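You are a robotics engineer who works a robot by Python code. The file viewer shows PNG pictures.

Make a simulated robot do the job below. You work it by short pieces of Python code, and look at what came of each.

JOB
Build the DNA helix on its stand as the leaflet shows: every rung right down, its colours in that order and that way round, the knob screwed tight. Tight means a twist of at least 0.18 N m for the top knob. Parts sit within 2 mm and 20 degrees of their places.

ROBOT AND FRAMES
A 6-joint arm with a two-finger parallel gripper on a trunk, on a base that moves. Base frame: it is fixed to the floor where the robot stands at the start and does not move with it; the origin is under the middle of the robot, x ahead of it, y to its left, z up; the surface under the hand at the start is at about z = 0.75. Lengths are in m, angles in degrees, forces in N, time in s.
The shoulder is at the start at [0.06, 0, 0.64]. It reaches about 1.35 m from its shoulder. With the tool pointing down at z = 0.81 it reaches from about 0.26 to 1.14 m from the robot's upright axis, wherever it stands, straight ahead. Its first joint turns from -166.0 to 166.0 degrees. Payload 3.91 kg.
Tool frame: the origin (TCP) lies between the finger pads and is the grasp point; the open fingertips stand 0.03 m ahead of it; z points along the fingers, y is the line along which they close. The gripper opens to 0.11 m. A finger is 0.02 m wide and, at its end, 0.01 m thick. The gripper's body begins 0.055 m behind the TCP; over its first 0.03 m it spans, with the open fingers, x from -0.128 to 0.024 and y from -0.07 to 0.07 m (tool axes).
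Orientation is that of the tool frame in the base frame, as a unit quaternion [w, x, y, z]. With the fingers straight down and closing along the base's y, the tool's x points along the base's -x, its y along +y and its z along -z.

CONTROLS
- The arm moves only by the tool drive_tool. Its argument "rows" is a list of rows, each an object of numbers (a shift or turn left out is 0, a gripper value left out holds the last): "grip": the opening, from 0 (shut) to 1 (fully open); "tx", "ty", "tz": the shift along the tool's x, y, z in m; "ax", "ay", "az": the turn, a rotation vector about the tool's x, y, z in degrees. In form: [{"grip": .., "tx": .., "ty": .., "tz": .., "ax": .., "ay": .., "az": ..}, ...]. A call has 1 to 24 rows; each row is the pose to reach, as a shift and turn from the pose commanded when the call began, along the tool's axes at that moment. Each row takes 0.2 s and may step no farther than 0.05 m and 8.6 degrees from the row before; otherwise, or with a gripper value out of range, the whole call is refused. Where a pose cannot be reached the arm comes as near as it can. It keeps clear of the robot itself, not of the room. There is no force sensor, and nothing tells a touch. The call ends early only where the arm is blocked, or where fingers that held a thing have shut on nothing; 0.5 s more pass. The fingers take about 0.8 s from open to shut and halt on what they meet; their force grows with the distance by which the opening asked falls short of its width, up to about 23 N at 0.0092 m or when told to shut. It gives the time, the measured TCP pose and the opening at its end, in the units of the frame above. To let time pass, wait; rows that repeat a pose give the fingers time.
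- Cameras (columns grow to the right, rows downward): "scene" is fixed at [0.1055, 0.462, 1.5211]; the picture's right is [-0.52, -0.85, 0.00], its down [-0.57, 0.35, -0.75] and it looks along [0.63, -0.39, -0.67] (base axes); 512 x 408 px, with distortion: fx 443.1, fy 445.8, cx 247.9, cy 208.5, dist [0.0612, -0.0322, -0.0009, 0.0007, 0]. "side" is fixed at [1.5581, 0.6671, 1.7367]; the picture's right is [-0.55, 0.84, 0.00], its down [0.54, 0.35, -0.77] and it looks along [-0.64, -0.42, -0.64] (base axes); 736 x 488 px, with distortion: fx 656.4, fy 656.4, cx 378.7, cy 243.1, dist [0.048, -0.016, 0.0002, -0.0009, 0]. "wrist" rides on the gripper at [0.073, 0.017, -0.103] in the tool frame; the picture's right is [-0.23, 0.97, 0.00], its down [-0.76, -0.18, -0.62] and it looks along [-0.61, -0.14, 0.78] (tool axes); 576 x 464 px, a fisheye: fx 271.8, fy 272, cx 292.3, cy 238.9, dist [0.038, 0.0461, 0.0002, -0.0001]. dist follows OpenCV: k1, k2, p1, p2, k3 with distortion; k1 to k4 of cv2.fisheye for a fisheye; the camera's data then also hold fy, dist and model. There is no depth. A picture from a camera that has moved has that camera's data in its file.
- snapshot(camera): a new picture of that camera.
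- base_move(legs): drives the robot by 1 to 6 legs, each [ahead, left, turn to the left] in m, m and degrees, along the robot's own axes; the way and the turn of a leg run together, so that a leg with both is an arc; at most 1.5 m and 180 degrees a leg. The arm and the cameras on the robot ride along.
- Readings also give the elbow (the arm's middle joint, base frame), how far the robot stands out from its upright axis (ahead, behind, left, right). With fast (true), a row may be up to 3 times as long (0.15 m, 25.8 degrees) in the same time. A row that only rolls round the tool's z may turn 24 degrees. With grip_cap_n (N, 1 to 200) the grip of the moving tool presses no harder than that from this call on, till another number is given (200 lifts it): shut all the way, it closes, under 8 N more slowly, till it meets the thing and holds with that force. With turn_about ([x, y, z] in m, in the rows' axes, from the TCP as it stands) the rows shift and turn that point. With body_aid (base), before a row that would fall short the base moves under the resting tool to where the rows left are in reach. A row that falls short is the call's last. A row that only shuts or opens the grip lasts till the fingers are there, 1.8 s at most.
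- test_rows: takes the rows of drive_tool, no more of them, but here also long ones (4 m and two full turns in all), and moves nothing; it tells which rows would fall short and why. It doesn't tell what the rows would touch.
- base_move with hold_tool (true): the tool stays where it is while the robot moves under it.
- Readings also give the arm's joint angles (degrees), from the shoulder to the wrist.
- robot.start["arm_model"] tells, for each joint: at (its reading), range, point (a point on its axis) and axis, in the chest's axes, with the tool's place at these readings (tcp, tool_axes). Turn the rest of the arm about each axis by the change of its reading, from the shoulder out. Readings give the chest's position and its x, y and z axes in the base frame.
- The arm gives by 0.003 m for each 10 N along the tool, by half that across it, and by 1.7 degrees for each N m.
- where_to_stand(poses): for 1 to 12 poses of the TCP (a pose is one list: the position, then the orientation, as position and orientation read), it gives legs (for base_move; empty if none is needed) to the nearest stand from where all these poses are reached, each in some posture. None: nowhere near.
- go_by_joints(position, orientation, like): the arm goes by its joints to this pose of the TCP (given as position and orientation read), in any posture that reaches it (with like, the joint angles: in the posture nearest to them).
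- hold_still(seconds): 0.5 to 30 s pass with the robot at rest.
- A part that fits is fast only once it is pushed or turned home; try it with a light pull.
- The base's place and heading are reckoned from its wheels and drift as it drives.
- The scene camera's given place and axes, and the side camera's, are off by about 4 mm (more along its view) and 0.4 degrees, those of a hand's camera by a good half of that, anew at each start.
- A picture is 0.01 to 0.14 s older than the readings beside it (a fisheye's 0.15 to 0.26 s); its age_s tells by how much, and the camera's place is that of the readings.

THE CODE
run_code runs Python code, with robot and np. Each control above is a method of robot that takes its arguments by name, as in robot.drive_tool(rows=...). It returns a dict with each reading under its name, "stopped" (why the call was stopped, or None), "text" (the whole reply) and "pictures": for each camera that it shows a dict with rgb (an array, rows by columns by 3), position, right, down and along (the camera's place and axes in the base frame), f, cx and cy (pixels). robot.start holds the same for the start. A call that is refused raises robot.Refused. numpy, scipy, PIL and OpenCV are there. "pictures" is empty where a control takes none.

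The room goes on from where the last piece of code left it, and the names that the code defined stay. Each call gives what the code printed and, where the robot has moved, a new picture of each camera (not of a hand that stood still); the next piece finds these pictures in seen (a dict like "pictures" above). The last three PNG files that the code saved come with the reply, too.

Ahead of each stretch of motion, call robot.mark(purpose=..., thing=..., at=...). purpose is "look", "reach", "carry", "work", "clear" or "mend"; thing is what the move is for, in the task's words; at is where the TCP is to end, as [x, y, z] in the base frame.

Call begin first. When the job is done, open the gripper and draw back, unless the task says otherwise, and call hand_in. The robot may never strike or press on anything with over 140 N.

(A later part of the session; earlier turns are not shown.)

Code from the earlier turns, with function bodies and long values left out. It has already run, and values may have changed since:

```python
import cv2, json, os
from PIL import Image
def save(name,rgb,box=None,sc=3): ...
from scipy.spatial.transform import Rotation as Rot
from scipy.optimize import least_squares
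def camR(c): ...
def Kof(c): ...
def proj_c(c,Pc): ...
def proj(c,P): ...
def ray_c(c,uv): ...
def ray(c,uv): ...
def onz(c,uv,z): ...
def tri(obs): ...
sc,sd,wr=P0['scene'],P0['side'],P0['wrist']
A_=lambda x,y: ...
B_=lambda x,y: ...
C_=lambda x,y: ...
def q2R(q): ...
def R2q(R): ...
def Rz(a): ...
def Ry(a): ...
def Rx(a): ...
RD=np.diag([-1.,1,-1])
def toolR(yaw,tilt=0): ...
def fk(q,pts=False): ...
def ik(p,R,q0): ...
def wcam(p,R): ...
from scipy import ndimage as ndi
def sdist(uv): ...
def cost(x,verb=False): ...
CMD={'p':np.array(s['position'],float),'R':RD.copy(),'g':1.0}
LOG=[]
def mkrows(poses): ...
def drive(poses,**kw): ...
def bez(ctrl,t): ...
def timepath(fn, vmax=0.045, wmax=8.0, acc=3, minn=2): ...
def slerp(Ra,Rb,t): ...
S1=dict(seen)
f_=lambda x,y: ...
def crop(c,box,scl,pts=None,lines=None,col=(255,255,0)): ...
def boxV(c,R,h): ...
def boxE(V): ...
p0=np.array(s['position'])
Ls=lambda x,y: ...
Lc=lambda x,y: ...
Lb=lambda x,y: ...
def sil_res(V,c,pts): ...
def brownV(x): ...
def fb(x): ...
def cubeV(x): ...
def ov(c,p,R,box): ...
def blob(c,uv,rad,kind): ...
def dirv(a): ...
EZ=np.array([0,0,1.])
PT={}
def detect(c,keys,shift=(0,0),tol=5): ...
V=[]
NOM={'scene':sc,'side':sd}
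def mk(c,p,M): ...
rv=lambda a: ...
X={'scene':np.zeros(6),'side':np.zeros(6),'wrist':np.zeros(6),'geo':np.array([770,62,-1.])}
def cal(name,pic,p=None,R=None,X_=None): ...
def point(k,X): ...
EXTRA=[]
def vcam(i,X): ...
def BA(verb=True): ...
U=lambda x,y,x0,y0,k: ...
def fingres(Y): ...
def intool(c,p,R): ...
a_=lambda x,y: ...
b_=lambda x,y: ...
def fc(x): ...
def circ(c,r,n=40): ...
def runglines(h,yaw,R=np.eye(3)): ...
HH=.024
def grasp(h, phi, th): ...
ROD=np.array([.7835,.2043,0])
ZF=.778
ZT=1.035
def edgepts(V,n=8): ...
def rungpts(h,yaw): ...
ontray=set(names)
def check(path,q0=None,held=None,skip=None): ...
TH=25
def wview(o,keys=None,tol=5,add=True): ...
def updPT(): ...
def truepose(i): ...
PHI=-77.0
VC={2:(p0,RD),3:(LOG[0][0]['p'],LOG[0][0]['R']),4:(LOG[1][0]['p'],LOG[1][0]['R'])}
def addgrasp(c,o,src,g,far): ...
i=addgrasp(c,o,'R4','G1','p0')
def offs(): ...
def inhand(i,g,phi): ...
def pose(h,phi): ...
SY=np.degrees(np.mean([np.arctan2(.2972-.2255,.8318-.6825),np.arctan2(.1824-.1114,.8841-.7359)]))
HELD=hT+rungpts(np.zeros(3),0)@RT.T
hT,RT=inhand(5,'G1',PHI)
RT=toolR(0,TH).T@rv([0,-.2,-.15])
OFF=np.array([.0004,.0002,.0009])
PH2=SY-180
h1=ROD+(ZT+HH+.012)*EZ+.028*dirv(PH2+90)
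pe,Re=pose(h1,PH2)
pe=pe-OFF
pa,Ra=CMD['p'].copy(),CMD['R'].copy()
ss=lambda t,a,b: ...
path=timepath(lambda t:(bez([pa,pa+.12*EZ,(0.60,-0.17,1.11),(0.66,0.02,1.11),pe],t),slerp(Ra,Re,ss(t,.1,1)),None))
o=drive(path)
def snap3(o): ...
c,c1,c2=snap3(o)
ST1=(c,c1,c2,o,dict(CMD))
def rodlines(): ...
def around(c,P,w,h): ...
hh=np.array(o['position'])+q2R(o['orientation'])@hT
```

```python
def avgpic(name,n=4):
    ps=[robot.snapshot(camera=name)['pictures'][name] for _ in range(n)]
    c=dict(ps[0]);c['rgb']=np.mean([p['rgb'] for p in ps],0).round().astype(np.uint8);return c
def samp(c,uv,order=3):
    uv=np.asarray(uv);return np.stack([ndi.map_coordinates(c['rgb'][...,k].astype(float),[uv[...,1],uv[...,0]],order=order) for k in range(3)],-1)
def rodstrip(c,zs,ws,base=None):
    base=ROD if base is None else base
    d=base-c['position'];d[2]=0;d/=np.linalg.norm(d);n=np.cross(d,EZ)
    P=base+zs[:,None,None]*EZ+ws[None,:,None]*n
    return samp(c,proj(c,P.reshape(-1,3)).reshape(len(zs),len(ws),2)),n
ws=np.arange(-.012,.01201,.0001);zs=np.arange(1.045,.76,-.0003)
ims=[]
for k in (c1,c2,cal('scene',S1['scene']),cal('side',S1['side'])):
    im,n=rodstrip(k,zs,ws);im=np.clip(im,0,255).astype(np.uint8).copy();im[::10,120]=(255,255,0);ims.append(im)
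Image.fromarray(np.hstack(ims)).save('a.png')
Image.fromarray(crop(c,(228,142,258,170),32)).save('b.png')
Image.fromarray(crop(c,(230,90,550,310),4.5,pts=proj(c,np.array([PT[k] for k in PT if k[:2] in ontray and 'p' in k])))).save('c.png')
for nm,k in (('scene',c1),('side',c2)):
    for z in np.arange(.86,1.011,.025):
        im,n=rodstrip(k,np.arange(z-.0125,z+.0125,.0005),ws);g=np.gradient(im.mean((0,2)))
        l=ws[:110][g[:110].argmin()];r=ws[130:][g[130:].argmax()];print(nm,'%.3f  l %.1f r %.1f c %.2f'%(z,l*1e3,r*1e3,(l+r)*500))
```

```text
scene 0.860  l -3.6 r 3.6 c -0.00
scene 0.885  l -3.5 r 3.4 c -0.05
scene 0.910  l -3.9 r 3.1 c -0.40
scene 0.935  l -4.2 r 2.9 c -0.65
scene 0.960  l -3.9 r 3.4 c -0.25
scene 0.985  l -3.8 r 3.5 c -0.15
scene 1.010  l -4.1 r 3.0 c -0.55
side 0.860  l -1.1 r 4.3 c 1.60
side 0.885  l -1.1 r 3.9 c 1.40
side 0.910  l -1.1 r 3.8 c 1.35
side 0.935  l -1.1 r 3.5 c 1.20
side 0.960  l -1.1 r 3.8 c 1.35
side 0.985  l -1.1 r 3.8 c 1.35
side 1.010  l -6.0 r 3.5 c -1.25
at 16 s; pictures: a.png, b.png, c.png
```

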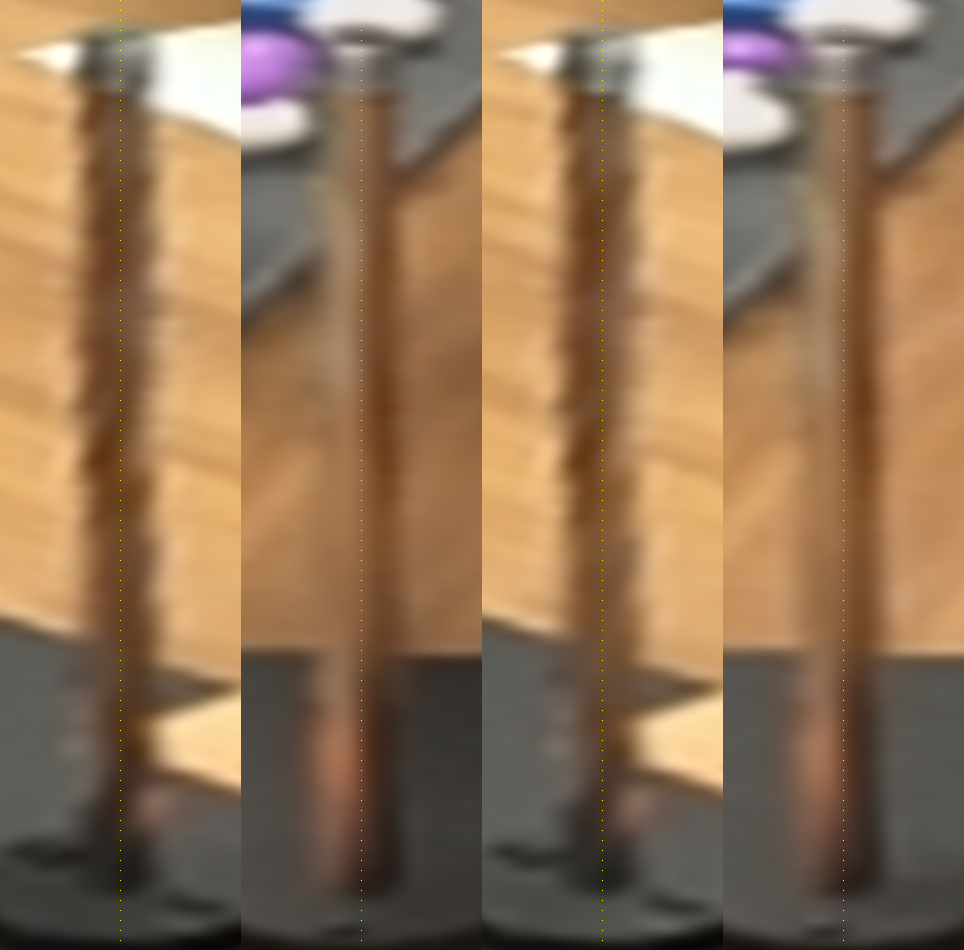

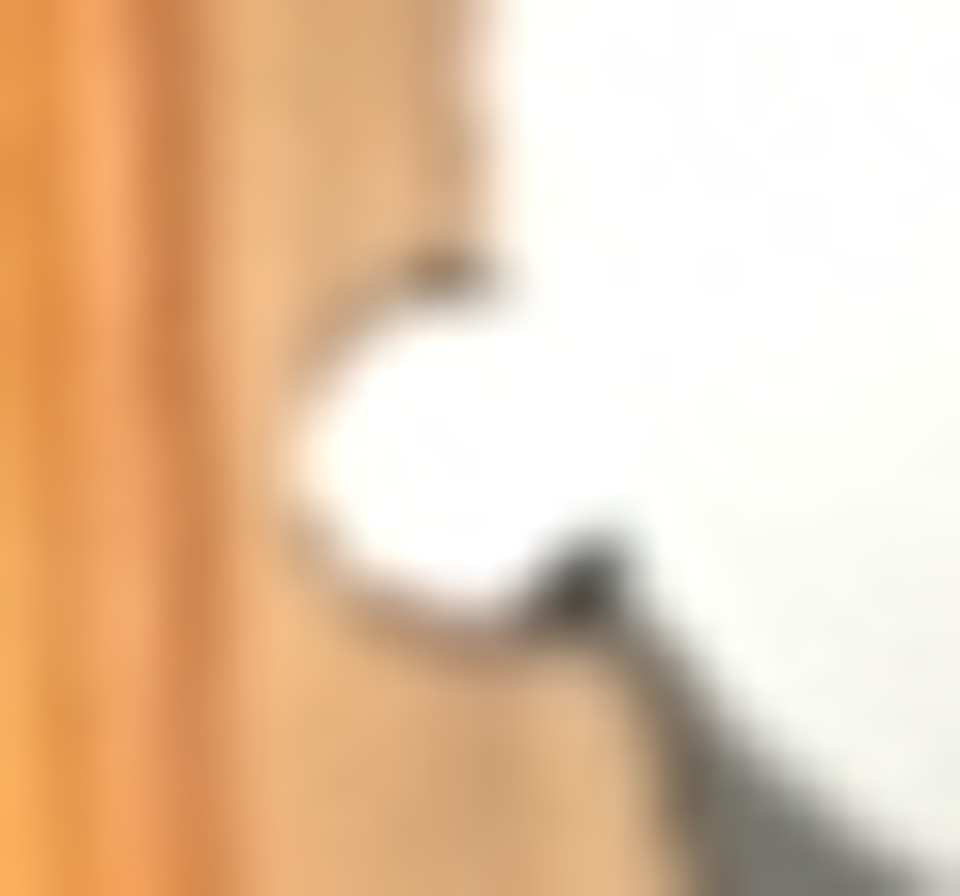

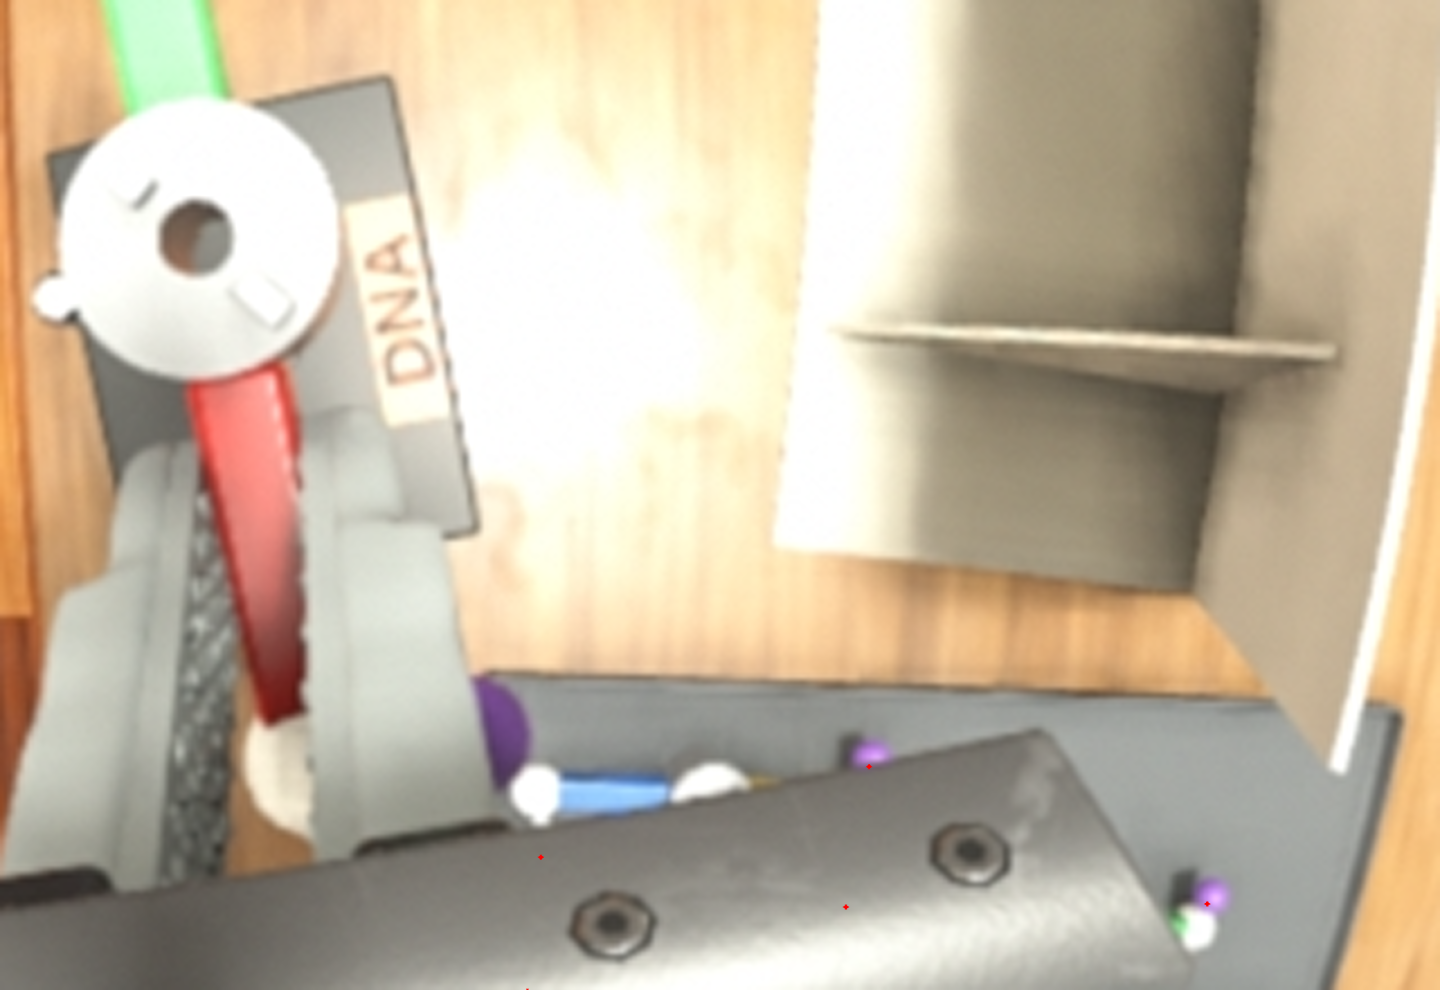

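```python
X['rod']=np.array([783.5,204.3,1034.6])
RL_=[]
for nm,k,lat in (('scene',c1,[(.80,0.0),(.87,0),(.93,-.35),(1.0,-.35)]),('side',c2,[(.80,-.4),(.9,-.2),(.98,-.25)])):
    _,n=rodstrip(k,zs[:2],ws)
    for z,w in lat:RL_.append((nm,proj(k,ROD+z*EZ+n*w/1000)[0]))
V[0][4]['rod']=proj(c1,ROD+1.0345*EZ-.0004*rodstrip(c1,zs[:2],ws)[1])[0];V[1][4]['rod']=proj(c2,ROD+1.0347*EZ-.0003*rodstrip(c2,zs[:2],ws)[1])[0]
def rodres(Y):
    r=[]
    for nm,uv in RL_:
        k=cal(nm,NOM[nm],X_=Y);d=ray(k,uv)[0];n=np.cross(d,EZ);n/=np.linalg.norm(n);r.append(n@(Y['rod']/1000-k['position'])/.0004)
    return np.array(r)
W_=lambda x,y:U(x,y,230,90,4.5)
V.append(['wrist',c,np.array(o['position']),q2R(o['orientation']),{'rod':np.array([241.9,155.8]),'R3p1':W_(1212,893)}]);VC[6]=(CMD['p'].copy(),CMD['R'].copy())
LOOSE=[]
def loose(key,P,obs,sg=.5):
    if key not in X:X[key]=np.array(P)*1000
    for i,uv in obs:LOOSE.append((key,i,np.array(uv),sg))
loose('s1',(.8318,.2972,.766),[(0,A_(68,485)),(1,B_(1167,1062)),(6,W_(46,155))],.7)
loose('s2',(.8841,.1824,.766),[(0,A_(212,360)),(1,B_(833,1020)),(6,W_(389,73))],.7)
loose('s3',(.7359,.1114,.766),[(0,A_(432,467)),(1,B_(895,721)),(6,W_(481,533))],.7)
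loose('lb',(.7617,-.003,.751),[(0,A_(568,389)),(1,B_(646,680)),(6,W_(774,546))])
def looseres(Y): return np.concatenate([(proj(vcam(i,Y),Y[k]/1000)[0]-uv)/sg for k,i,uv,sg in LOOSE])
HO=[]  # held rung seen by fixed cameras: (grasp view, key, pose view, camera, uv)
def tp(i,Y): d=Y['v%d'%i];return V[i][2]+d[:3]/1000,rv(d[3:])@V[i][3]
def heldpt(gi,key,i,Y):
    p,R=tp(gi,Y);p2,R2=tp(i,Y);return p2+R2@R.T@(point(key,Y)-p)
for nm,k,keys in (('scene',c1,['G1h','G1p0','G1p1']),('side',c2,['G1h'])):
    for key in keys:
        P=heldpt(5,key,6,X);kind=key[2];b=blob(k,proj(k,P)[0],(.007 if kind=='p' else .003)/np.linalg.norm(P-k['position'])*k['f'],kind)
        print(nm,key,b,proj(k,P));HO.append((5,key,6,nm,b[0]))
def heldres(Y): return np.concatenate([(proj(cal(nm,NOM[nm],X_=Y),heldpt(gi,key,i,Y))[0]-uv)/.2 for gi,key,i,nm,uv in HO])
X['cmd']=np.zeros(6)
def cmdres(Y):
    r=[]
    for j,(p,R) in VC.items():
        pt,Rt=tp(j,Y);r.append(np.r_[((pt-p)*1000-Y['cmd'][:3])/.9,(Rot.from_matrix(Rt@R.T).as_rotvec(degrees=True)-Y['cmd'][3:])/.12])
    return np.concatenate(r)
EXTRA[:]=[fingres,rodres,looseres,heldres,cmdres]
BA();updPT();offs()
for g in EXTRA:print(g.__name__,g(X).round(1))
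print('rod tip - hub top',X['rod']-heldpt(5,'G1h',6,X)*1000)
```

```text
Traceback (most recent call last):
  File "code20", line 30, in <module>
    P=heldpt(5,key,6,X);kind=key[2];b=blob(k,proj(k,P)[0],(.007 if kind=='p' else .003)/np.linalg.norm(P-k['position'])*k['f'],kind)
  File "code20", line 27, in heldpt
    p,R=tp(gi,Y);p2,R2=tp(i,Y);return p2+R2@R.T@(point(key,Y)-p)
                       ~~^^^^^
  File "code20", line 25, in tp
    def tp(i,Y): d=Y['v%d'%i];return V[i][2]+d[:3]/1000,rv(d[3:])@V[i][3]
                   ~^^^^^^^^^
KeyError: 'v6'
at 16 s; pictures: none, as the robot has not moved
```

```python
X['v6']=np.zeros(6);HO=[]
for nm,k,keys in (('scene',c1,['G1h','G1p0','G1p1']),('side',c2,['G1h'])):
    for key in keys:
        P=heldpt(5,key,6,X);kind=key[2];b=blob(k,proj(k,P)[0],(.007 if kind=='p' else .003)/np.linalg.norm(P-k['position'])*k['f'],kind)
        print(nm,key,b,proj(k,P));HO.append((5,key,6,nm,b[0]))
def heldres(Y): return np.concatenate([(proj(cal(nm,NOM[nm],X_=Y),heldpt(gi,key,i,Y))[0]-uv)/.2 for gi,key,i,nm,uv in HO])
X['cmd']=np.zeros(6)
def cmdres(Y):
    r=[]
    for j,(p,R) in VC.items():
        pt,Rt=tp(j,Y);r.append(np.r_[((pt-p)*1000-Y['cmd'][:3])/.9,(Rot.from_matrix(Rt@R.T).as_rotvec(degrees=True)-Y['cmd'][3:])/.12])
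    return np.concatenate(r)
EXTRA[:]=[fingres,rodres,looseres,heldres,cmdres]
BA();updPT();offs()
for g in EXTRA:print(g.__name__,g(X).round(1))
print('rod tip - hub top',X['rod']-heldpt(5,'G1h',6,X)*1000)
```

```text
scene G1h (array([188.2197, 129.7105]), np.float64(1.3095680947329105)) [[187.4688 128.3753]]
scene G1p0 (array([155.9059, 124.6952]), np.float64(3.7779705243370025)) [[155.5902 123.5091]]
scene G1p1 (array([220.9647, 134.7698]), np.float64(3.116640965225345)) [[220.2726 133.474 ]]
side G1h (array([381.6919, 201.5875]), np.float64(1.4625800425758502)) [[380.426  202.3593]]
0 scene 28 rms 0.13 max L2p0 0.36 []
1 side 26 rms 0.25 max R3p0 0.91 []
2 wrist 23 rms 0.15 max L2h 0.45 [ 0.64 -0.24  0.96 -0.03 -0.07 -0.01]
3 wrist 12 rms 0.26 max L0h 0.55 [-0.61 -0.67 -0.97 -0.05 -0.03 -0.03]
4 wrist 17 rms 0.18 max R1p0 0.43 [0.9  0.19 0.75 0.06 0.02 0.04]
5 wrist 8 rms 0.08 max R2p1 0.17 [ 0.19  0.21 -0.68 -0.03  0.01 -0.02]
6 wrist 2 rms 0.13 max R3p1 0.23 [-2.07  0.43 -0.09 -0.01  0.06 -0.16]
scene [ 1.83 -0.07  2.   -0.1  -0.22  0.41] +- [1.65 1.3  1.44 0.05 0.09 0.08]
side [ 2.79  1.08  0.07  0.18  0.1  -0.07] +- [1.9  1.62 1.66 0.05 0.06 0.08]
wrist [ 4.42  1.82 -2.37 -0.23 -0.03 -0.15] +- [0.36 0.23 0.6  0.05 0.06 0.07]
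geo [777.2   66.08  -0.17] +- [0.71 0.09 0.1 ]
L0 [435.89 -56.06 120.45] +- [0.59 0.52 0.35]
L1 [492.39 -43.18 120.55] +- [0.51 0.45 0.17]
L2 [548.82 -30.05 120.78] +- [0.48 0.41 0.12]
L3 [604.92 -16.58 120.62] +- [0.45 0.39 0.12]
L4 [661.96  -3.37 120.9 ] +- [0.45 0.38 0.15]
R0 [ 475.23 -224.11  120.78] +- [0.54 0.51 0.3 ]
R1 [ 531.58 -210.76  120.79] +- [0.48 0.45 0.14]
R2 [ 588.18 -197.48  120.65] +- [0.43 0.41 0.12]
R3 [ 644.65 -184.07  120.64] +- [0.41 0.38 0.12]
R4 [ 701.16 -170.69  120.71] +- [0.4  0.37 0.15]
fing [ 9.58 55.7  29.75] +- [0.13 0.22 0.4 ]
G1 [ 700.89 -170.9   120.28] +- [0.4  0.38 0.15]
rod [ 784.95  204.01 1034.92] +- [0.65 0.48 0.75]
s1 [832.91 297.85 765.95] +- [1.14 0.99 1.63]
s2 [887.02 182.11 767.68] +- [1.14 0.98 1.79]
s3 [735.7  109.5  765.66] +- [1.05 0.99 1.82]
lb [760.44  -3.36 751.  ] +- [0.85 0.91 1.56]
cmd [ 0.67  0.19  1.28  0.08  0.12 -0.08] +- [0.54 0.5  0.55 0.07 0.07 0.08]
2 [ 0.5917 -0.0229  0.9993] true-cmd [ 0.64 -0.24  0.96] [ 0.08  0.16 -0.01]
3 [ 0.882 -0.31   1.083] true-cmd [ 0.59 -0.07  0.43] [ 0.03  0.09 -0.12]
4 [ 0.7121 -0.213   0.8232] true-cmd [0.95 0.57 1.96] [ 0.14  0.05 -0.09]
5 [ 0.7102 -0.2145  0.7858] true-cmd [0.65 0.44 1.94] [ 0.19  0.06 -0.05]
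6 [0.7552 0.1595 1.0808] true-cmd [0.51 0.28 1.11] [-0.02  0.26 -0.12]
fingres [ 1.1 -0.6  0.4  0.5 -0.3 -0.3 -1.1 -0.1 -1.4  3.5 -0.6  0.1 -0.7  0.2 -0.4 -0.2 -0.5  0.  -1.3  0.1  0.4]
rodres [ 0.2  0.   0.8  0.6  0.3 -0.2 -0.1]
looseres [-0.5  0.3 -0.5 -0.2 -0.1  0.1 -0.9 -0.8 -0.2  0.4  0.1  0.9  0.   0.1 -0.2 -0.1 -0.1 -0.1  0.1  0.7  0.4 -0.6  0.5 -0.7]
heldres [-1.5 -0.7  0.6 -0.  -1.  -0.2 -0.1 -0.1]
cmdres [-0.  -0.5 -0.4  0.   0.3  0.6 -0.1 -0.3 -0.9 -0.5 -0.2 -0.4  0.3  0.4  0.8  0.5 -0.6 -0.1 -0.   0.3  0.7  0.9 -0.5  0.3 -0.2  0.1 -0.2 -0.9  1.2 -0.4]
rod tip - hub top [-10.6601  25.0382 -36.2823]
at 16 s; pictures: none, as the robot has not moved
```

```python
ROD=np.r_[X['rod'][:2]/1000,0];ZT=X['rod'][2]/1000
SY=np.degrees(np.arctan2(*(X['s2']-X['s3'])[1::-1]));print(SY,np.degrees(np.arctan2(*(X['s1']-X['s2'])[1::-1]))-90);SY=25.5;PH2=SY-180
hT,RT=inhand(5,'G1',PHI);print(hT,Rot.from_matrix(toolR(0,TH)@RT).as_rotvec(degrees=True))
RT=toolR(0,TH).T@rv([0,-.2,-.15])
OFF=np.array([.51,.28,1.11])/1000;ROFF=rv([.06,.15,-.09])
def cpose(h,phi): p,R=pose(h,phi);return p-OFF,ROFF.T@R
pe,Re=cpose(ROD+(ZT+HH+.003)*EZ,PH2)
pa,Ra=CMD['p'].copy(),CMD['R'].copy()
path=timepath(lambda t:(bez([pa,np.r_[pe[:2],pa[2]],pe],t),slerp(Ra,Re,t),None),vmax=.02)
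o=drive(path)
c,c1,c2=snap3(o)
def tpose(): return CMD['p']+OFF,ROFF@CMD['R']
def borepic(c,scl=28):
    p,R=tpose();c=cal('wrist',c,p,R);h=p+R@hT;Rr=R@RT
    L=[h+circ(np.zeros(3),.0045)@Rr.T,h+circ(-HH*EZ,.0045)@Rr.T]
    b=around(c,h,30,30)
    return np.hstack([crop(c,b,scl),crop(c,b,scl,lines=L+[circ(ROD+ZT*EZ,.004)])])
Image.fromarray(borepic(c)).save('a.png')
p,R=tpose();hh=p+R@hT
Image.fromarray(np.hstack([crop(k,around(k,hh-.02*EZ,50,50),16,lines=rodlines()+runglines(hh,PH2)[:3]) for k in(c1,c2)])).save('b.png')
```

```text
25.634143520331058 25.057634613368933
[ 0.0356 -0.0001  0.0284] [ 0.0208 -0.1953 -0.376 ]
t 17.6 pos [0.7452, 0.1823, 1.073] err mm [ 0.7 -2.2  1.7] deg [-0.06  0.33  0.05] w 0.0109 q [-13.5, 2.5, 0.0, 89.1, 5.8, 63.9, 166.4]
hand-eye as given [ 0.0723  0.015  -0.1032] [-0.1394  0.216  -0.0302]
at 18 s; pictures: scene, wrist, side, a.png, b.png
```

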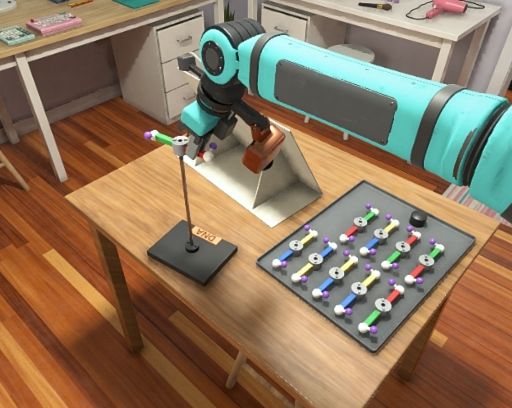

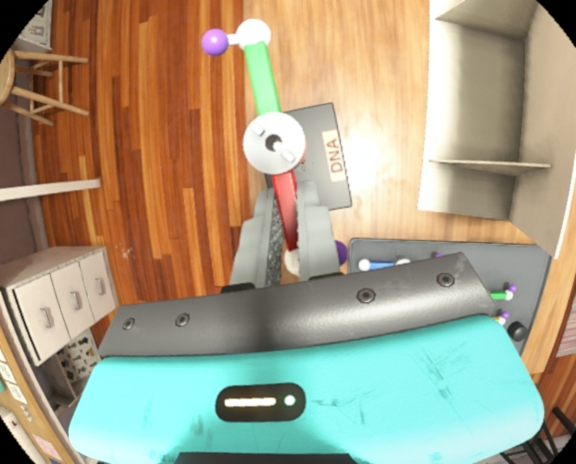

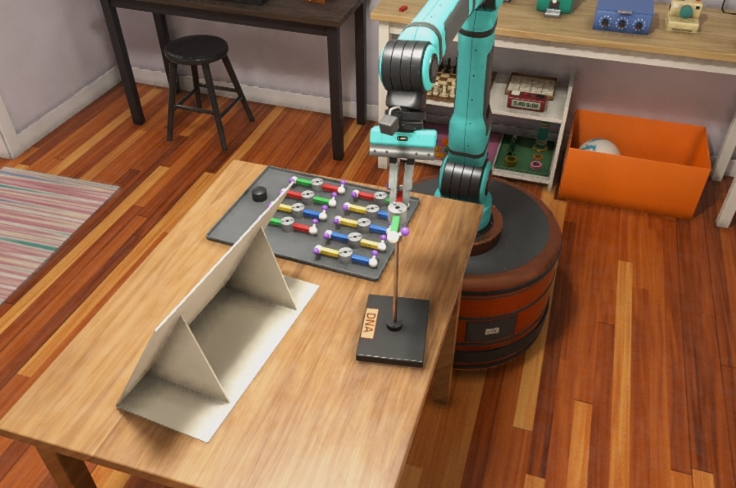

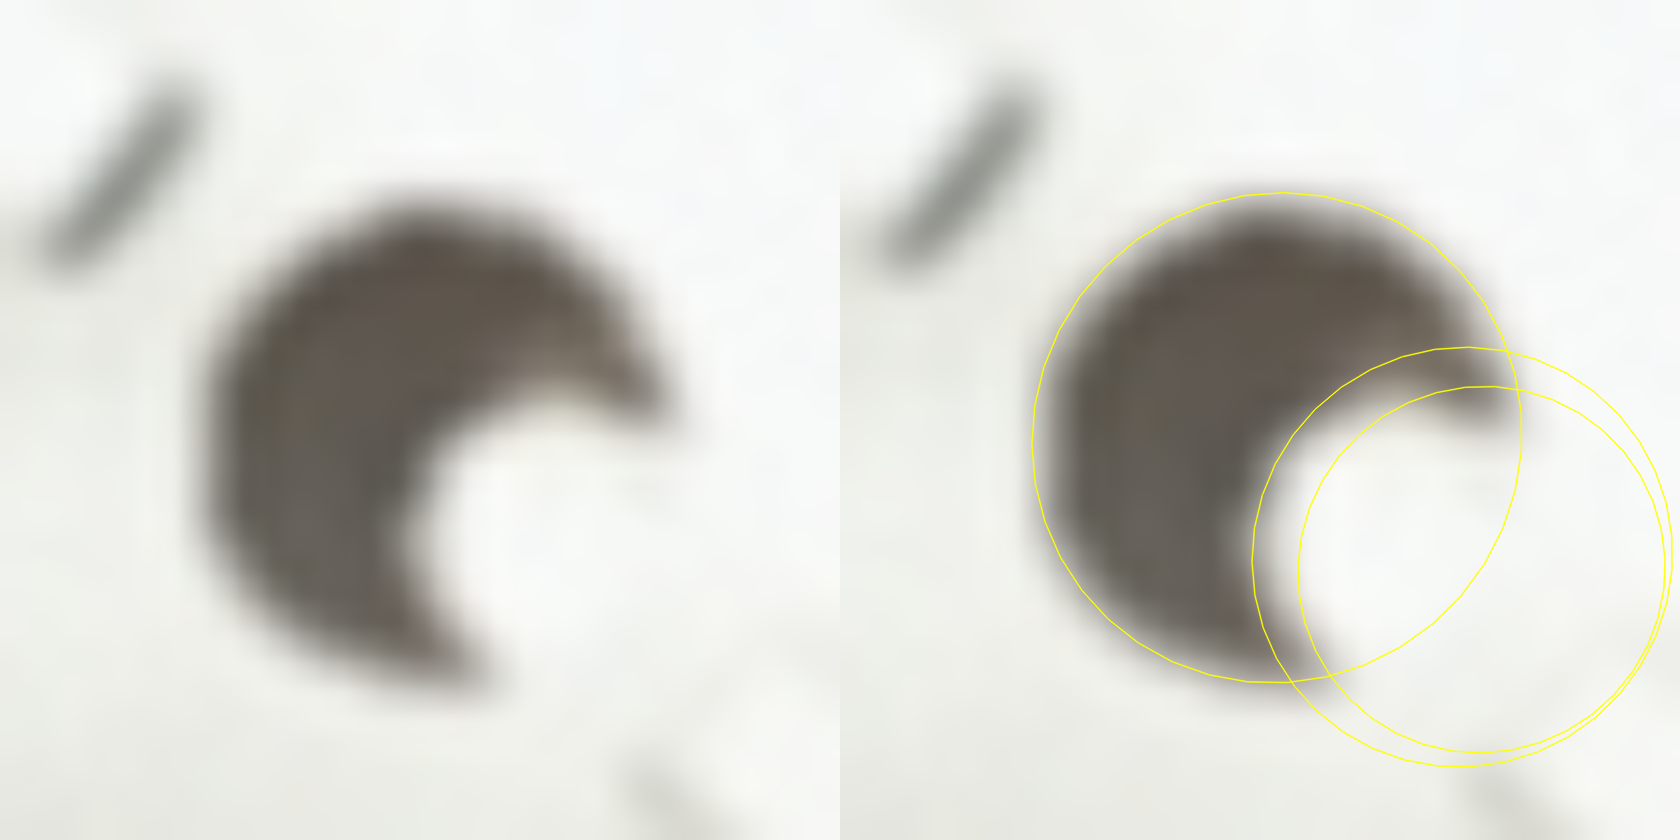

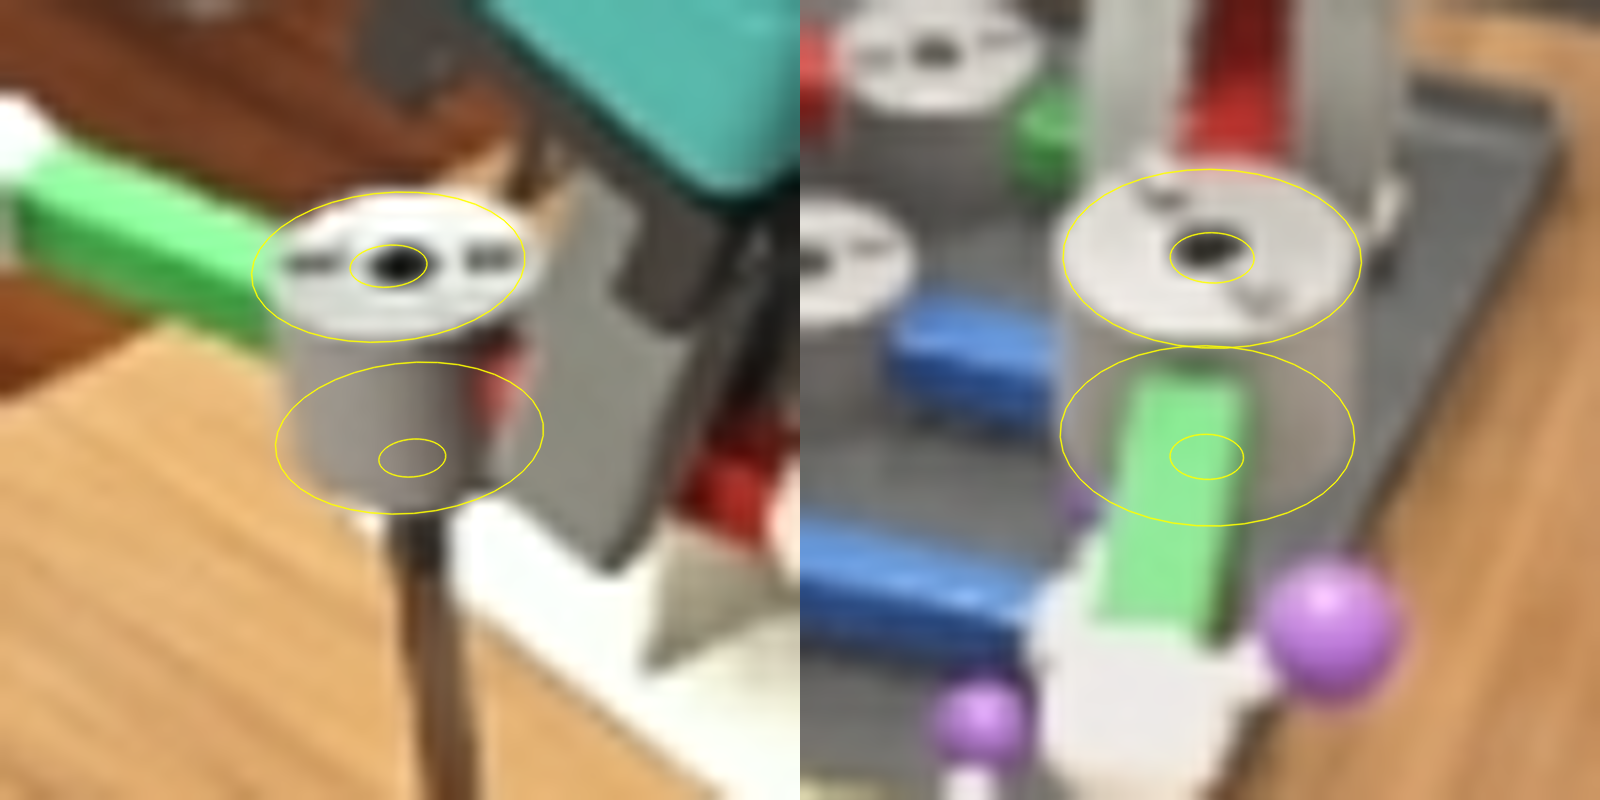

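```python
def rungfeat():
    g=X['geo'];return {'h':np.zeros(3),'p0':(g[1]*dirv(17.7)+g[2]*EZ)/1000,'p1':(g[1]*dirv(197.7)+g[2]*EZ)/1000}
def heldfix(c1,c2,drop=(),show=True):
    p,R=tpose();h=p+R@hT;Rr=R@RT;ob=[];pts=[[],[]]
    for j,k in enumerate((c1,c2)):
        for key,f in rungfeat().items():
            if (j,key) in drop:continue
            P=h+Rr@f;rad=(.007 if key[0]=='p' else .003)/np.linalg.norm(P-k['position'])*k['f'];u0=proj(k,P)[0];b=blob(k,u0,rad,key[0])
            if b is None or np.linalg.norm(b[0]-u0)>2.5 or (key[0]=='p' and not .8<b[1]/rad<1.2):print(j,key,'x',None if b is None else (b[0]-u0,b[1]/rad));continue
            print(j,key,(b[0]-u0).round(2),round(b[1]/rad,2));ob.append((k,P,b[0],1 if key=='h' else .6));pts[j].append(b[0])
    r=least_squares(lambda d:np.concatenate([(proj(k,P+d/1000)[0]-uv)*w for k,P,uv,w in ob]+[d*.03]),np.zeros(3))
    hm=h+r.x/1000;print('offset from predicted',r.x.round(2),'res',r.fun.round(2),'hub - rod',((hm-ROD)*1000).round(2))
    if show:Image.fromarray(np.hstack([crop(k,around(k,h,90,90),9,pts=pt or None) for k,pt in zip((c1,c2),pts)])).save('c.png')
    return hm
hm=heldfix(c1,c2)
# visual odometry against the last wrist picture, on table and floor
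ca=vcam(6,X);ga=cv2.cvtColor(ca['rgb'],cv2.COLOR_RGB2GRAY);gb=cv2.cvtColor(c['rgb'],cv2.COLOR_RGB2GRAY)
m=np.zeros(ga.shape,np.uint8);m[5:170,100:190]=1;m[200:290,115:205]=1
fl=cv2.goodFeaturesToTrack(ga,40,.01,8,mask=m).reshape(-1,2)
known=[(W_(389,73),.766),(W_(481,533),.766),(W_(774,546),.751),(W_(1212,893),.777),(W_(1400,710),.76),(W_(405,370),.766),(W_(385,260),.766),((420,22),.751)]
ua=np.vstack([fl,[k[0] for k in known]]).astype(np.float32);Pw=np.vstack([onz(ca,fl,0.),[onz(ca,*k) for k in known]])
p,R=tpose();cb=cal('wrist',c,p,R);ub0=proj(cb,Pw).astype(np.float32)
hp=lambda g:np.clip(128+2*(g.astype(float)-ndi.gaussian_filter(g.astype(float),4)),0,255).astype(np.uint8)
ub,st,_=cv2.calcOpticalFlowPyrLK(hp(ga),hp(gb),ua,ub0.copy(),winSize=(13,13),maxLevel=0,flags=cv2.OPTFLOW_USE_INITIAL_FLOW)
print('floor',np.median((ub-ub0)[:len(fl)],0),'table',(ub-ub0)[len(fl):].round(2).tolist())
r=least_squares(lambda d:(proj(cal('wrist',c,p+d[:3]/1000,rv(d[3:])@R),Pw)-ub).ravel(),np.zeros(6),loss='cauchy',f_scale=.2)
print(r.x,'hub-rod',(p+r.x[:3]/1000+rv(r.x[3:])@R@hT-ROD)*1000)
for cm,oo in LOG: 
    q,_=ik(cm['p'],cm['R'],oo['joint angles']);print((np.array(oo['joint angles'])-q).round(2),oo['chest position'],oo['chest axes'][2])
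```

```text
0 h [0.87 0.01] 0.89
0 p0 [ 0.97 -0.21] 0.9
0 p1 [0.82 0.03] 1.04
1 h [-0.25 -0.64] 0.85
1 p0 x None
1 p1 [-0.76 -0.61] 1.0
offset from predicted [-0.98 -1.38  0.15] res [ 0.01 -0.04 -0.04  0.11  0.02 -0.04 -0.14  0.02  0.21 -0.04 -0.03 -0.04  0.  ] hub - rod [  -0.98   -1.38 1062.07]
floor [-0.3737 -1.0983] table [[-1.3300000429153442, -1.2200000286102295], [-1.2799999713897705, -1.2400000095367432], [-0.7400000095367432, -1.4500000476837158], [-1.2799999713897705, -1.2899999618530273], [1.350000023841858, -3.3499999046325684], [-1.1200000047683716, -1.309999942779541], [-1.059999942779541, -1.25], [-0.9300000071525574, -1.2999999523162842]]
[-0.1349 -1.8237  0.9846 -0.0768  0.2564 -0.0046] hub-rod [  -0.1809   -1.8412 1062.7036]
[-0.07 -0.79  0.    0.68  0.   -0.27  0.17] [0.0632, -0.0011, 0.6388] [0.0051, -0.0021, 1.0]
[ 0.03 -0.51  0.    0.17  0.19  0.14  0.25] [0.0631, -0.0008, 0.6396] [0.004, -0.0013, 1.0]
[ 0.05 -0.61  0.    0.2   0.17  0.29  0.01] [0.0631, -0.0008, 0.6396] [0.004, -0.0014, 1.0]
[ 0.02 -0.18  0.   -0.15 -0.03  0.36  0.03] [0.0623, -0.0004, 0.6397] [0.0033, 0.0004, 1.0]
[ 0.1  -0.28  0.   -0.05  0.15  0.56 -0.01] [0.0623, -0.0004, 0.6397] [0.0032, 0.0005, 1.0]
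at 18 s; pictures: c.png
```

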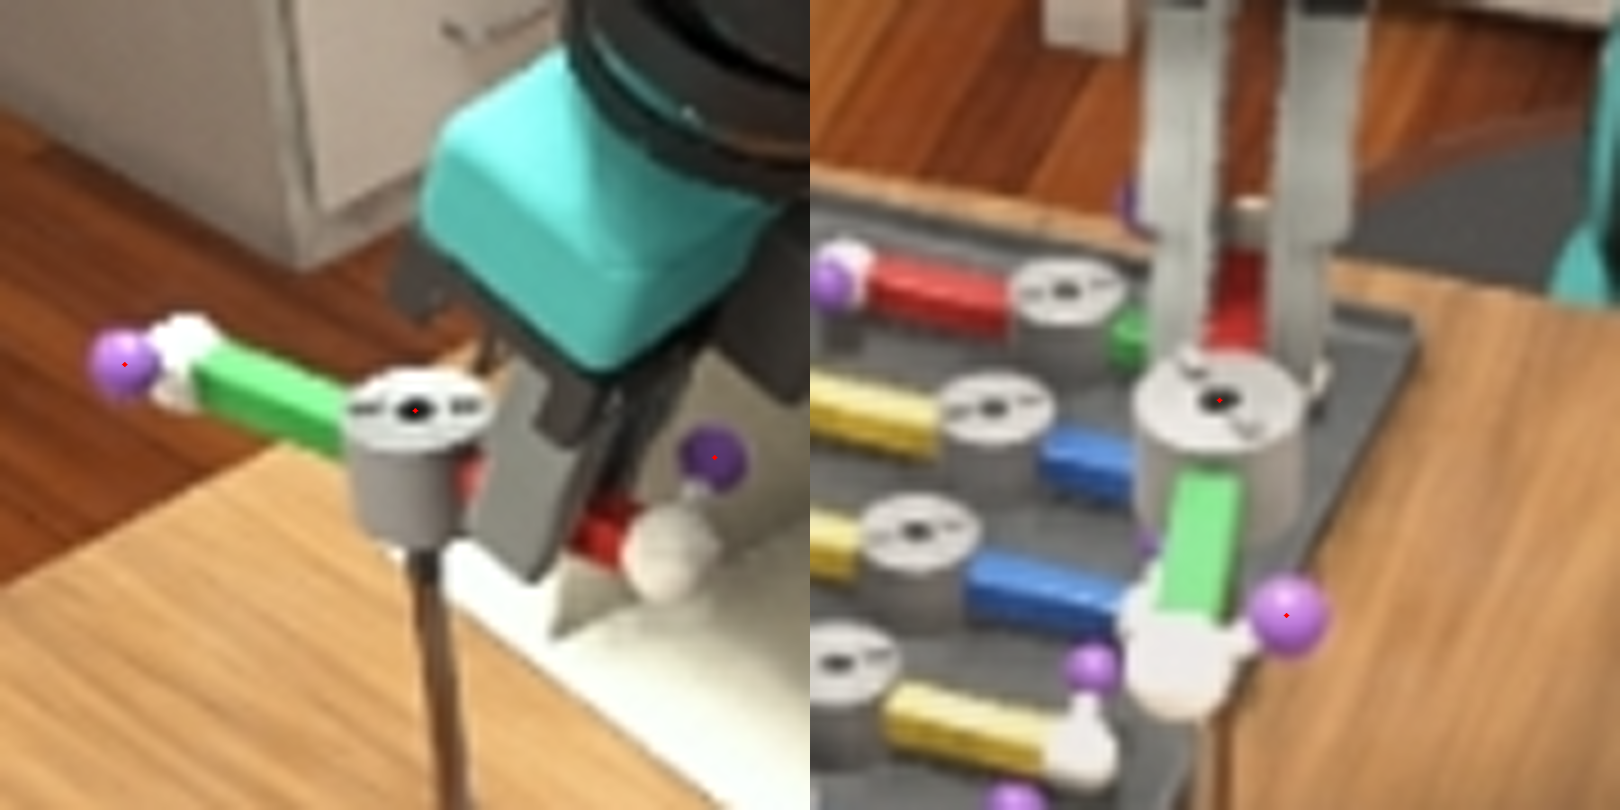

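```python
OFF=OFF+np.array([-.45,-1.6,.4])/1000;ROFF=rv([-.02,.3,-.06])
pe,Re=cpose(ROD+(ZT+HH+.0015)*EZ,PH2)
o=drive([(pe,Re,None)])
c,c1,c2=snap3(o)
Image.fromarray(borepic(c)).save('a.png')
hm=heldfix(c1,c2,show=False)
```

```text
t 18.2 pos [0.7455, 0.1848, 1.0715] err mm [ 0.5 -1.3  2.1] deg [-0.04  0.02  0.08] w 0.0109 q [-13.7, 2.4, 0.0, 89.5, 5.7, 63.0, 166.4]
hand-eye as given [ 0.0717  0.0158 -0.1023] [-0.1326  0.1517 -0.0319]
0 h [0.16 0.12] 0.89
0 p0 [0.23 0.15] 0.86
0 p1 [-0.02  0.14] 1.05
1 h [ 0.41 -0.21] 0.82
1 p0 x None
1 p1 [ 0.04 -0.18] 0.99
offset from predicted [-0.73  0.1   0.09] res [-0.05  0.04 -0.06  0.01  0.07  0.01 -0.14 -0.02  0.15 -0.04 -0.02  0.    0.  ] hub - rod [  -0.73    0.1  1060.51]
at 18 s; pictures: scene, wrist, side, a.png
```

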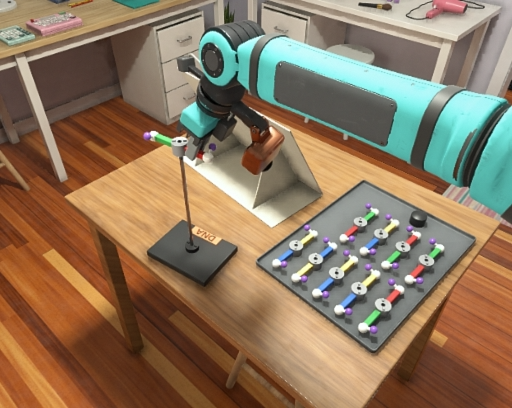

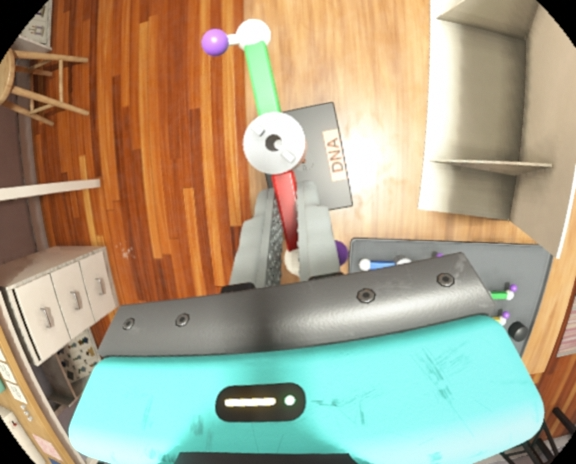

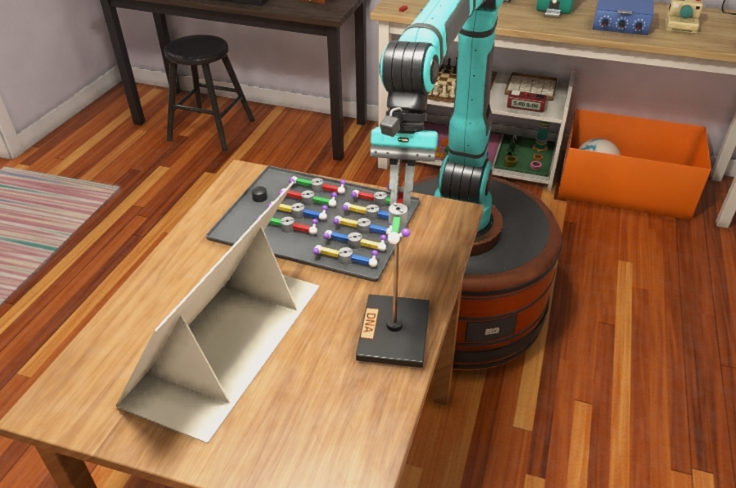

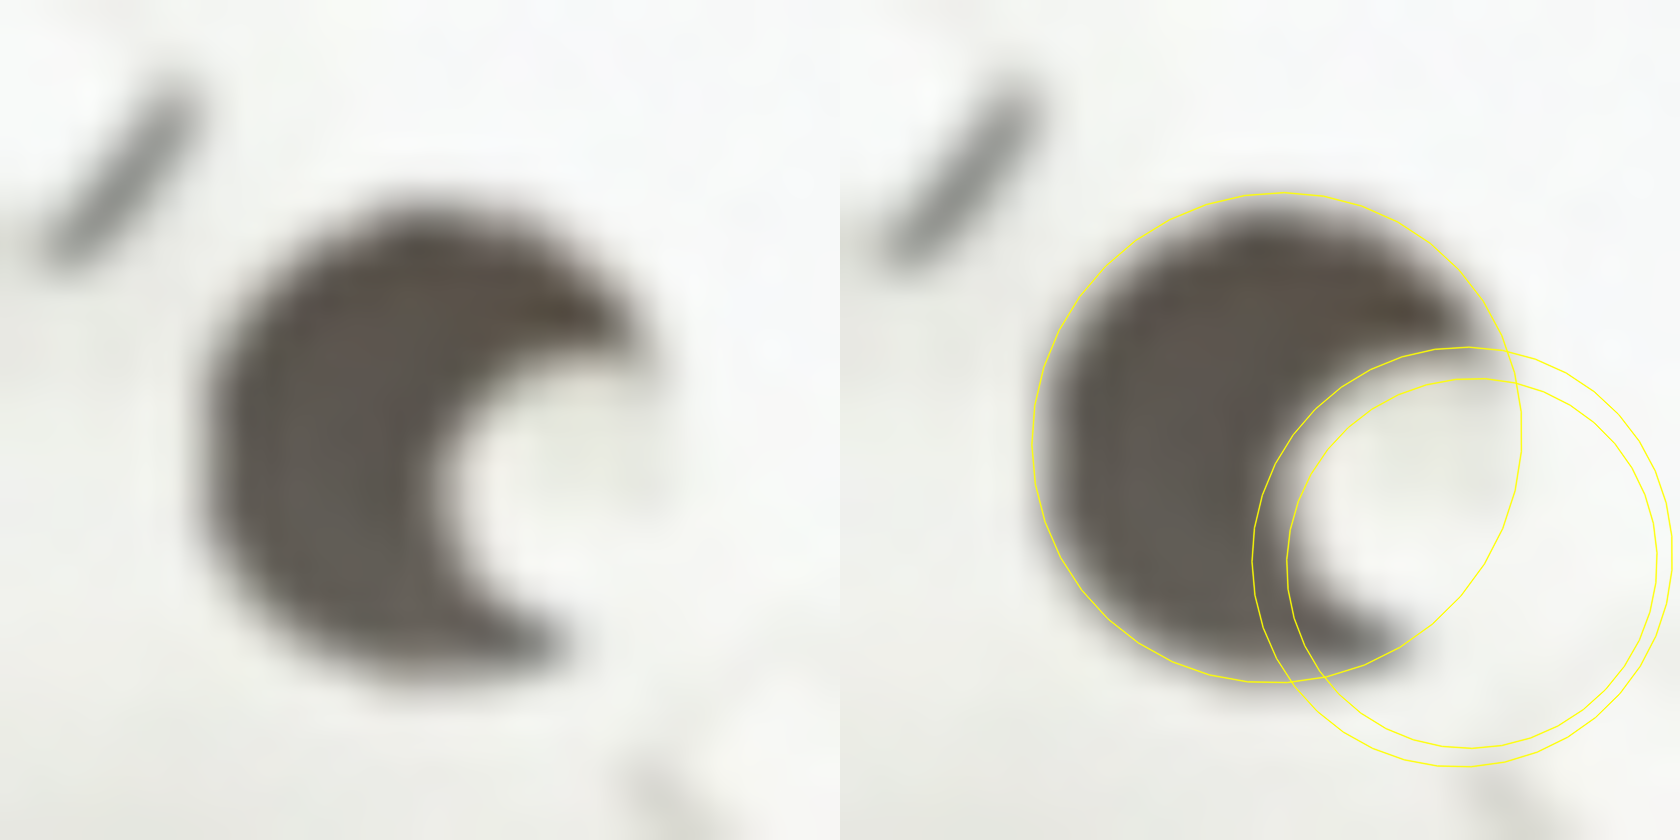

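```python
def vo(c):
    p,R=tpose();cb=cal('wrist',c,p,R);ub0=proj(cb,Pw).astype(np.float32);gb=cv2.cvtColor(c['rgb'],cv2.COLOR_RGB2GRAY)
    ub,st,_=cv2.calcOpticalFlowPyrLK(hp(ga),hp(gb),ua,ub0.copy(),winSize=(13,13),maxLevel=0,flags=cv2.OPTFLOW_USE_INITIAL_FLOW)
    r=least_squares(lambda d:(proj(cal('wrist',c,p+d[:3]/1000,rv(d[3:])@R),Pw)-ub).ravel(),np.zeros(6),loss='cauchy',f_scale=.2)
    p=p+r.x[:3]/1000;R=rv(r.x[3:])@R
    print(r.x,'hub-rod',(p+R@hT-ROD)*1000,'tip px',proj(cal('wrist',c,p,R),ROD+ZT*EZ),'aligned px',proj(cb,ROD+ZT*EZ))
vo(c)
def stretch(im,lo,hi): return np.clip((im.astype(float)-lo)/(hi-lo)*255,0,255).astype(np.uint8)
b=(258,127,288,157)
Image.fromarray(np.hstack([stretch(crop(c,b,26),190,255),stretch(crop(ST1[0],(228,142,258,172),26),0,255)])).save('a.png')
print(c['rgb'][138:153,271:284,1])
```

```text
[-1.0281 -1.3199  1.1749 -0.0232  0.2632  0.0057] hub-rod [  -1.0787   -1.3203 1061.4072] tip px [[278.6126 144.3588]] aligned px [[280.047 146.617]]
[[ 84  85  84  82  82  82  81  81 102 158 220 245 249]
 [ 85  85  83  83  88 106 121 134 142 163 207 241 249]
 [ 86  85  84  90 117 158 184 202 206 202 212 239 249]
 [ 85  83  89 118 168 205 220 227 227 222 227 243 249]
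 [ 86  84 103 155 212 234 232 232 233 231 234 243 248]
 [ 86  90 126 187 232 239 236 234 236 233 236 243 248]
 [ 86  91 132 192 236 241 238 238 238 234 234 244 247]
 [ 88  93 127 187 234 244 244 244 243 240 240 246 248]
 [ 92  93 112 168 225 244 246 247 245 246 246 247 246]
 [ 93  95 102 142 200 235 245 248 247 246 246 246 246]
 [ 93  97  96 108 147 194 222 238 244 245 245 246 247]
 [100 100 101  97 101 128 164 212 237 243 244 245 246]
 [140 131 132 133 132 140 166 210 236 243 244 244 244]
 [200 188 188 191 199 211 225 236 242 245 241 241 241]
 [234 232 233 235 236 242 243 243 244 243 239 237 240]]
at 18 s; pictures: a.png
```

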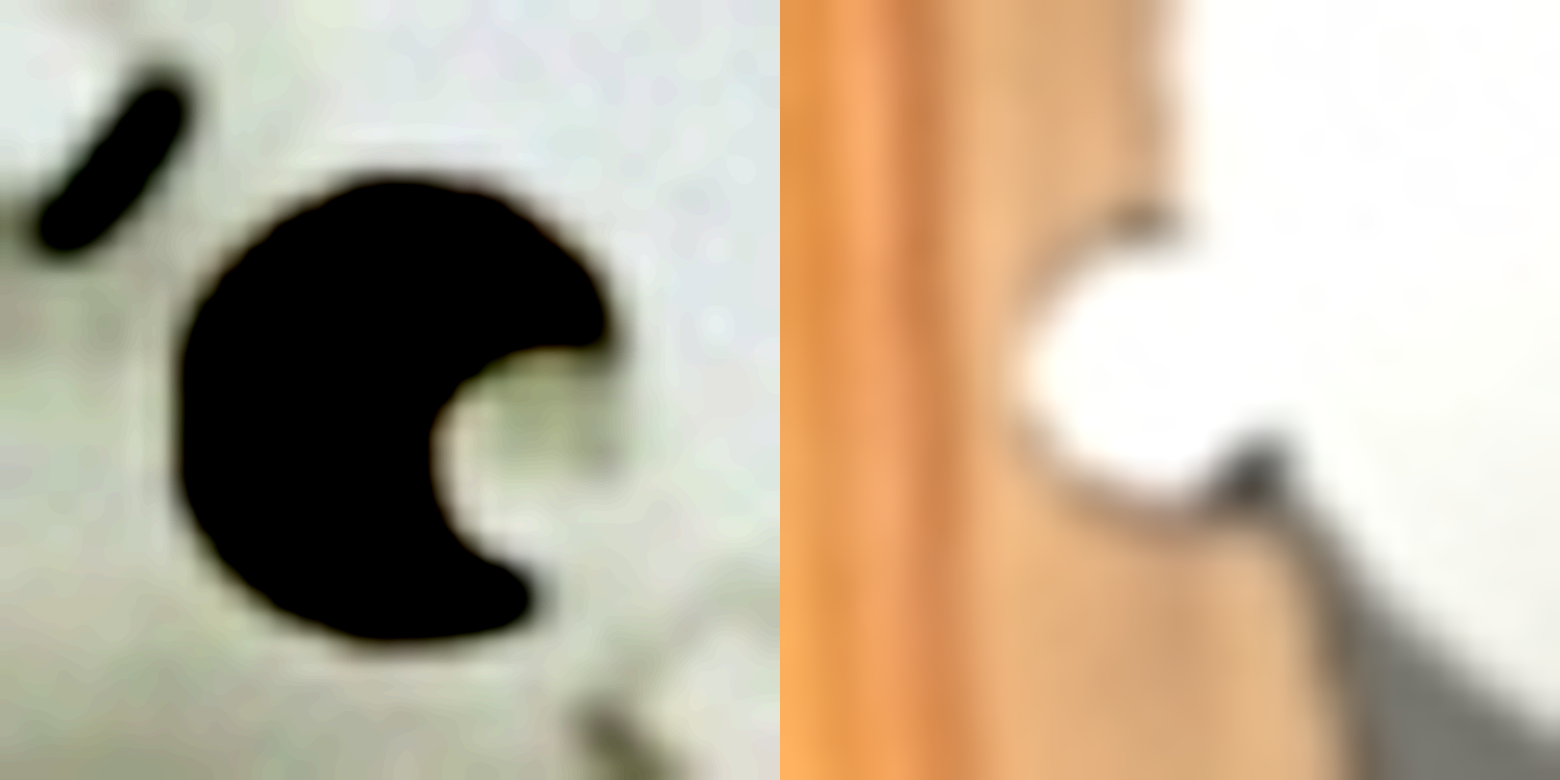

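```python
vo(seen['wrist']);print(c['age_s'],seen['wrist']['age_s'])
r_=robot.snapshot(camera='wrist');print(r_['text'])
c,c1,c2=snap3(o);vo(c)
Image.fromarray(borepic(c)).save('a.png')
hm=heldfix(c1,c2,show=False)
```

```text
[-1.0529 -1.2705  1.2258 -0.0278  0.2637  0.0058] hub-rod [  -1.1036   -1.2716 1061.4562] tip px [[278.7083 144.3429]] aligned px [[280.047 146.617]]
0.226 0.226
taken
hand-eye as given [ 0.0717  0.0158 -0.1023] [-0.1326  0.1517 -0.0319]
[-1.0474 -1.3247  1.1107 -0.0218  0.2595  0.0071] hub-rod [  -1.0978   -1.3237 1061.346 ] tip px [[278.6001 144.3205]] aligned px [[280.047 146.617]]
0 h [0.16 0.12] 0.9
0 p0 [0.23 0.16] 0.86
0 p1 [0.   0.12] 1.05
1 h [ 0.41 -0.21] 0.82
1 p0 x None
1 p1 [ 0.04 -0.16] 0.98
offset from predicted [-0.72  0.1   0.08] res [-0.05  0.04 -0.06  0.01  0.05  0.02 -0.14 -0.02  0.14 -0.05 -0.02  0.    0.  ] hub - rod [  -0.72    0.1  1060.5 ]
at 18 s; pictures: a.png
```

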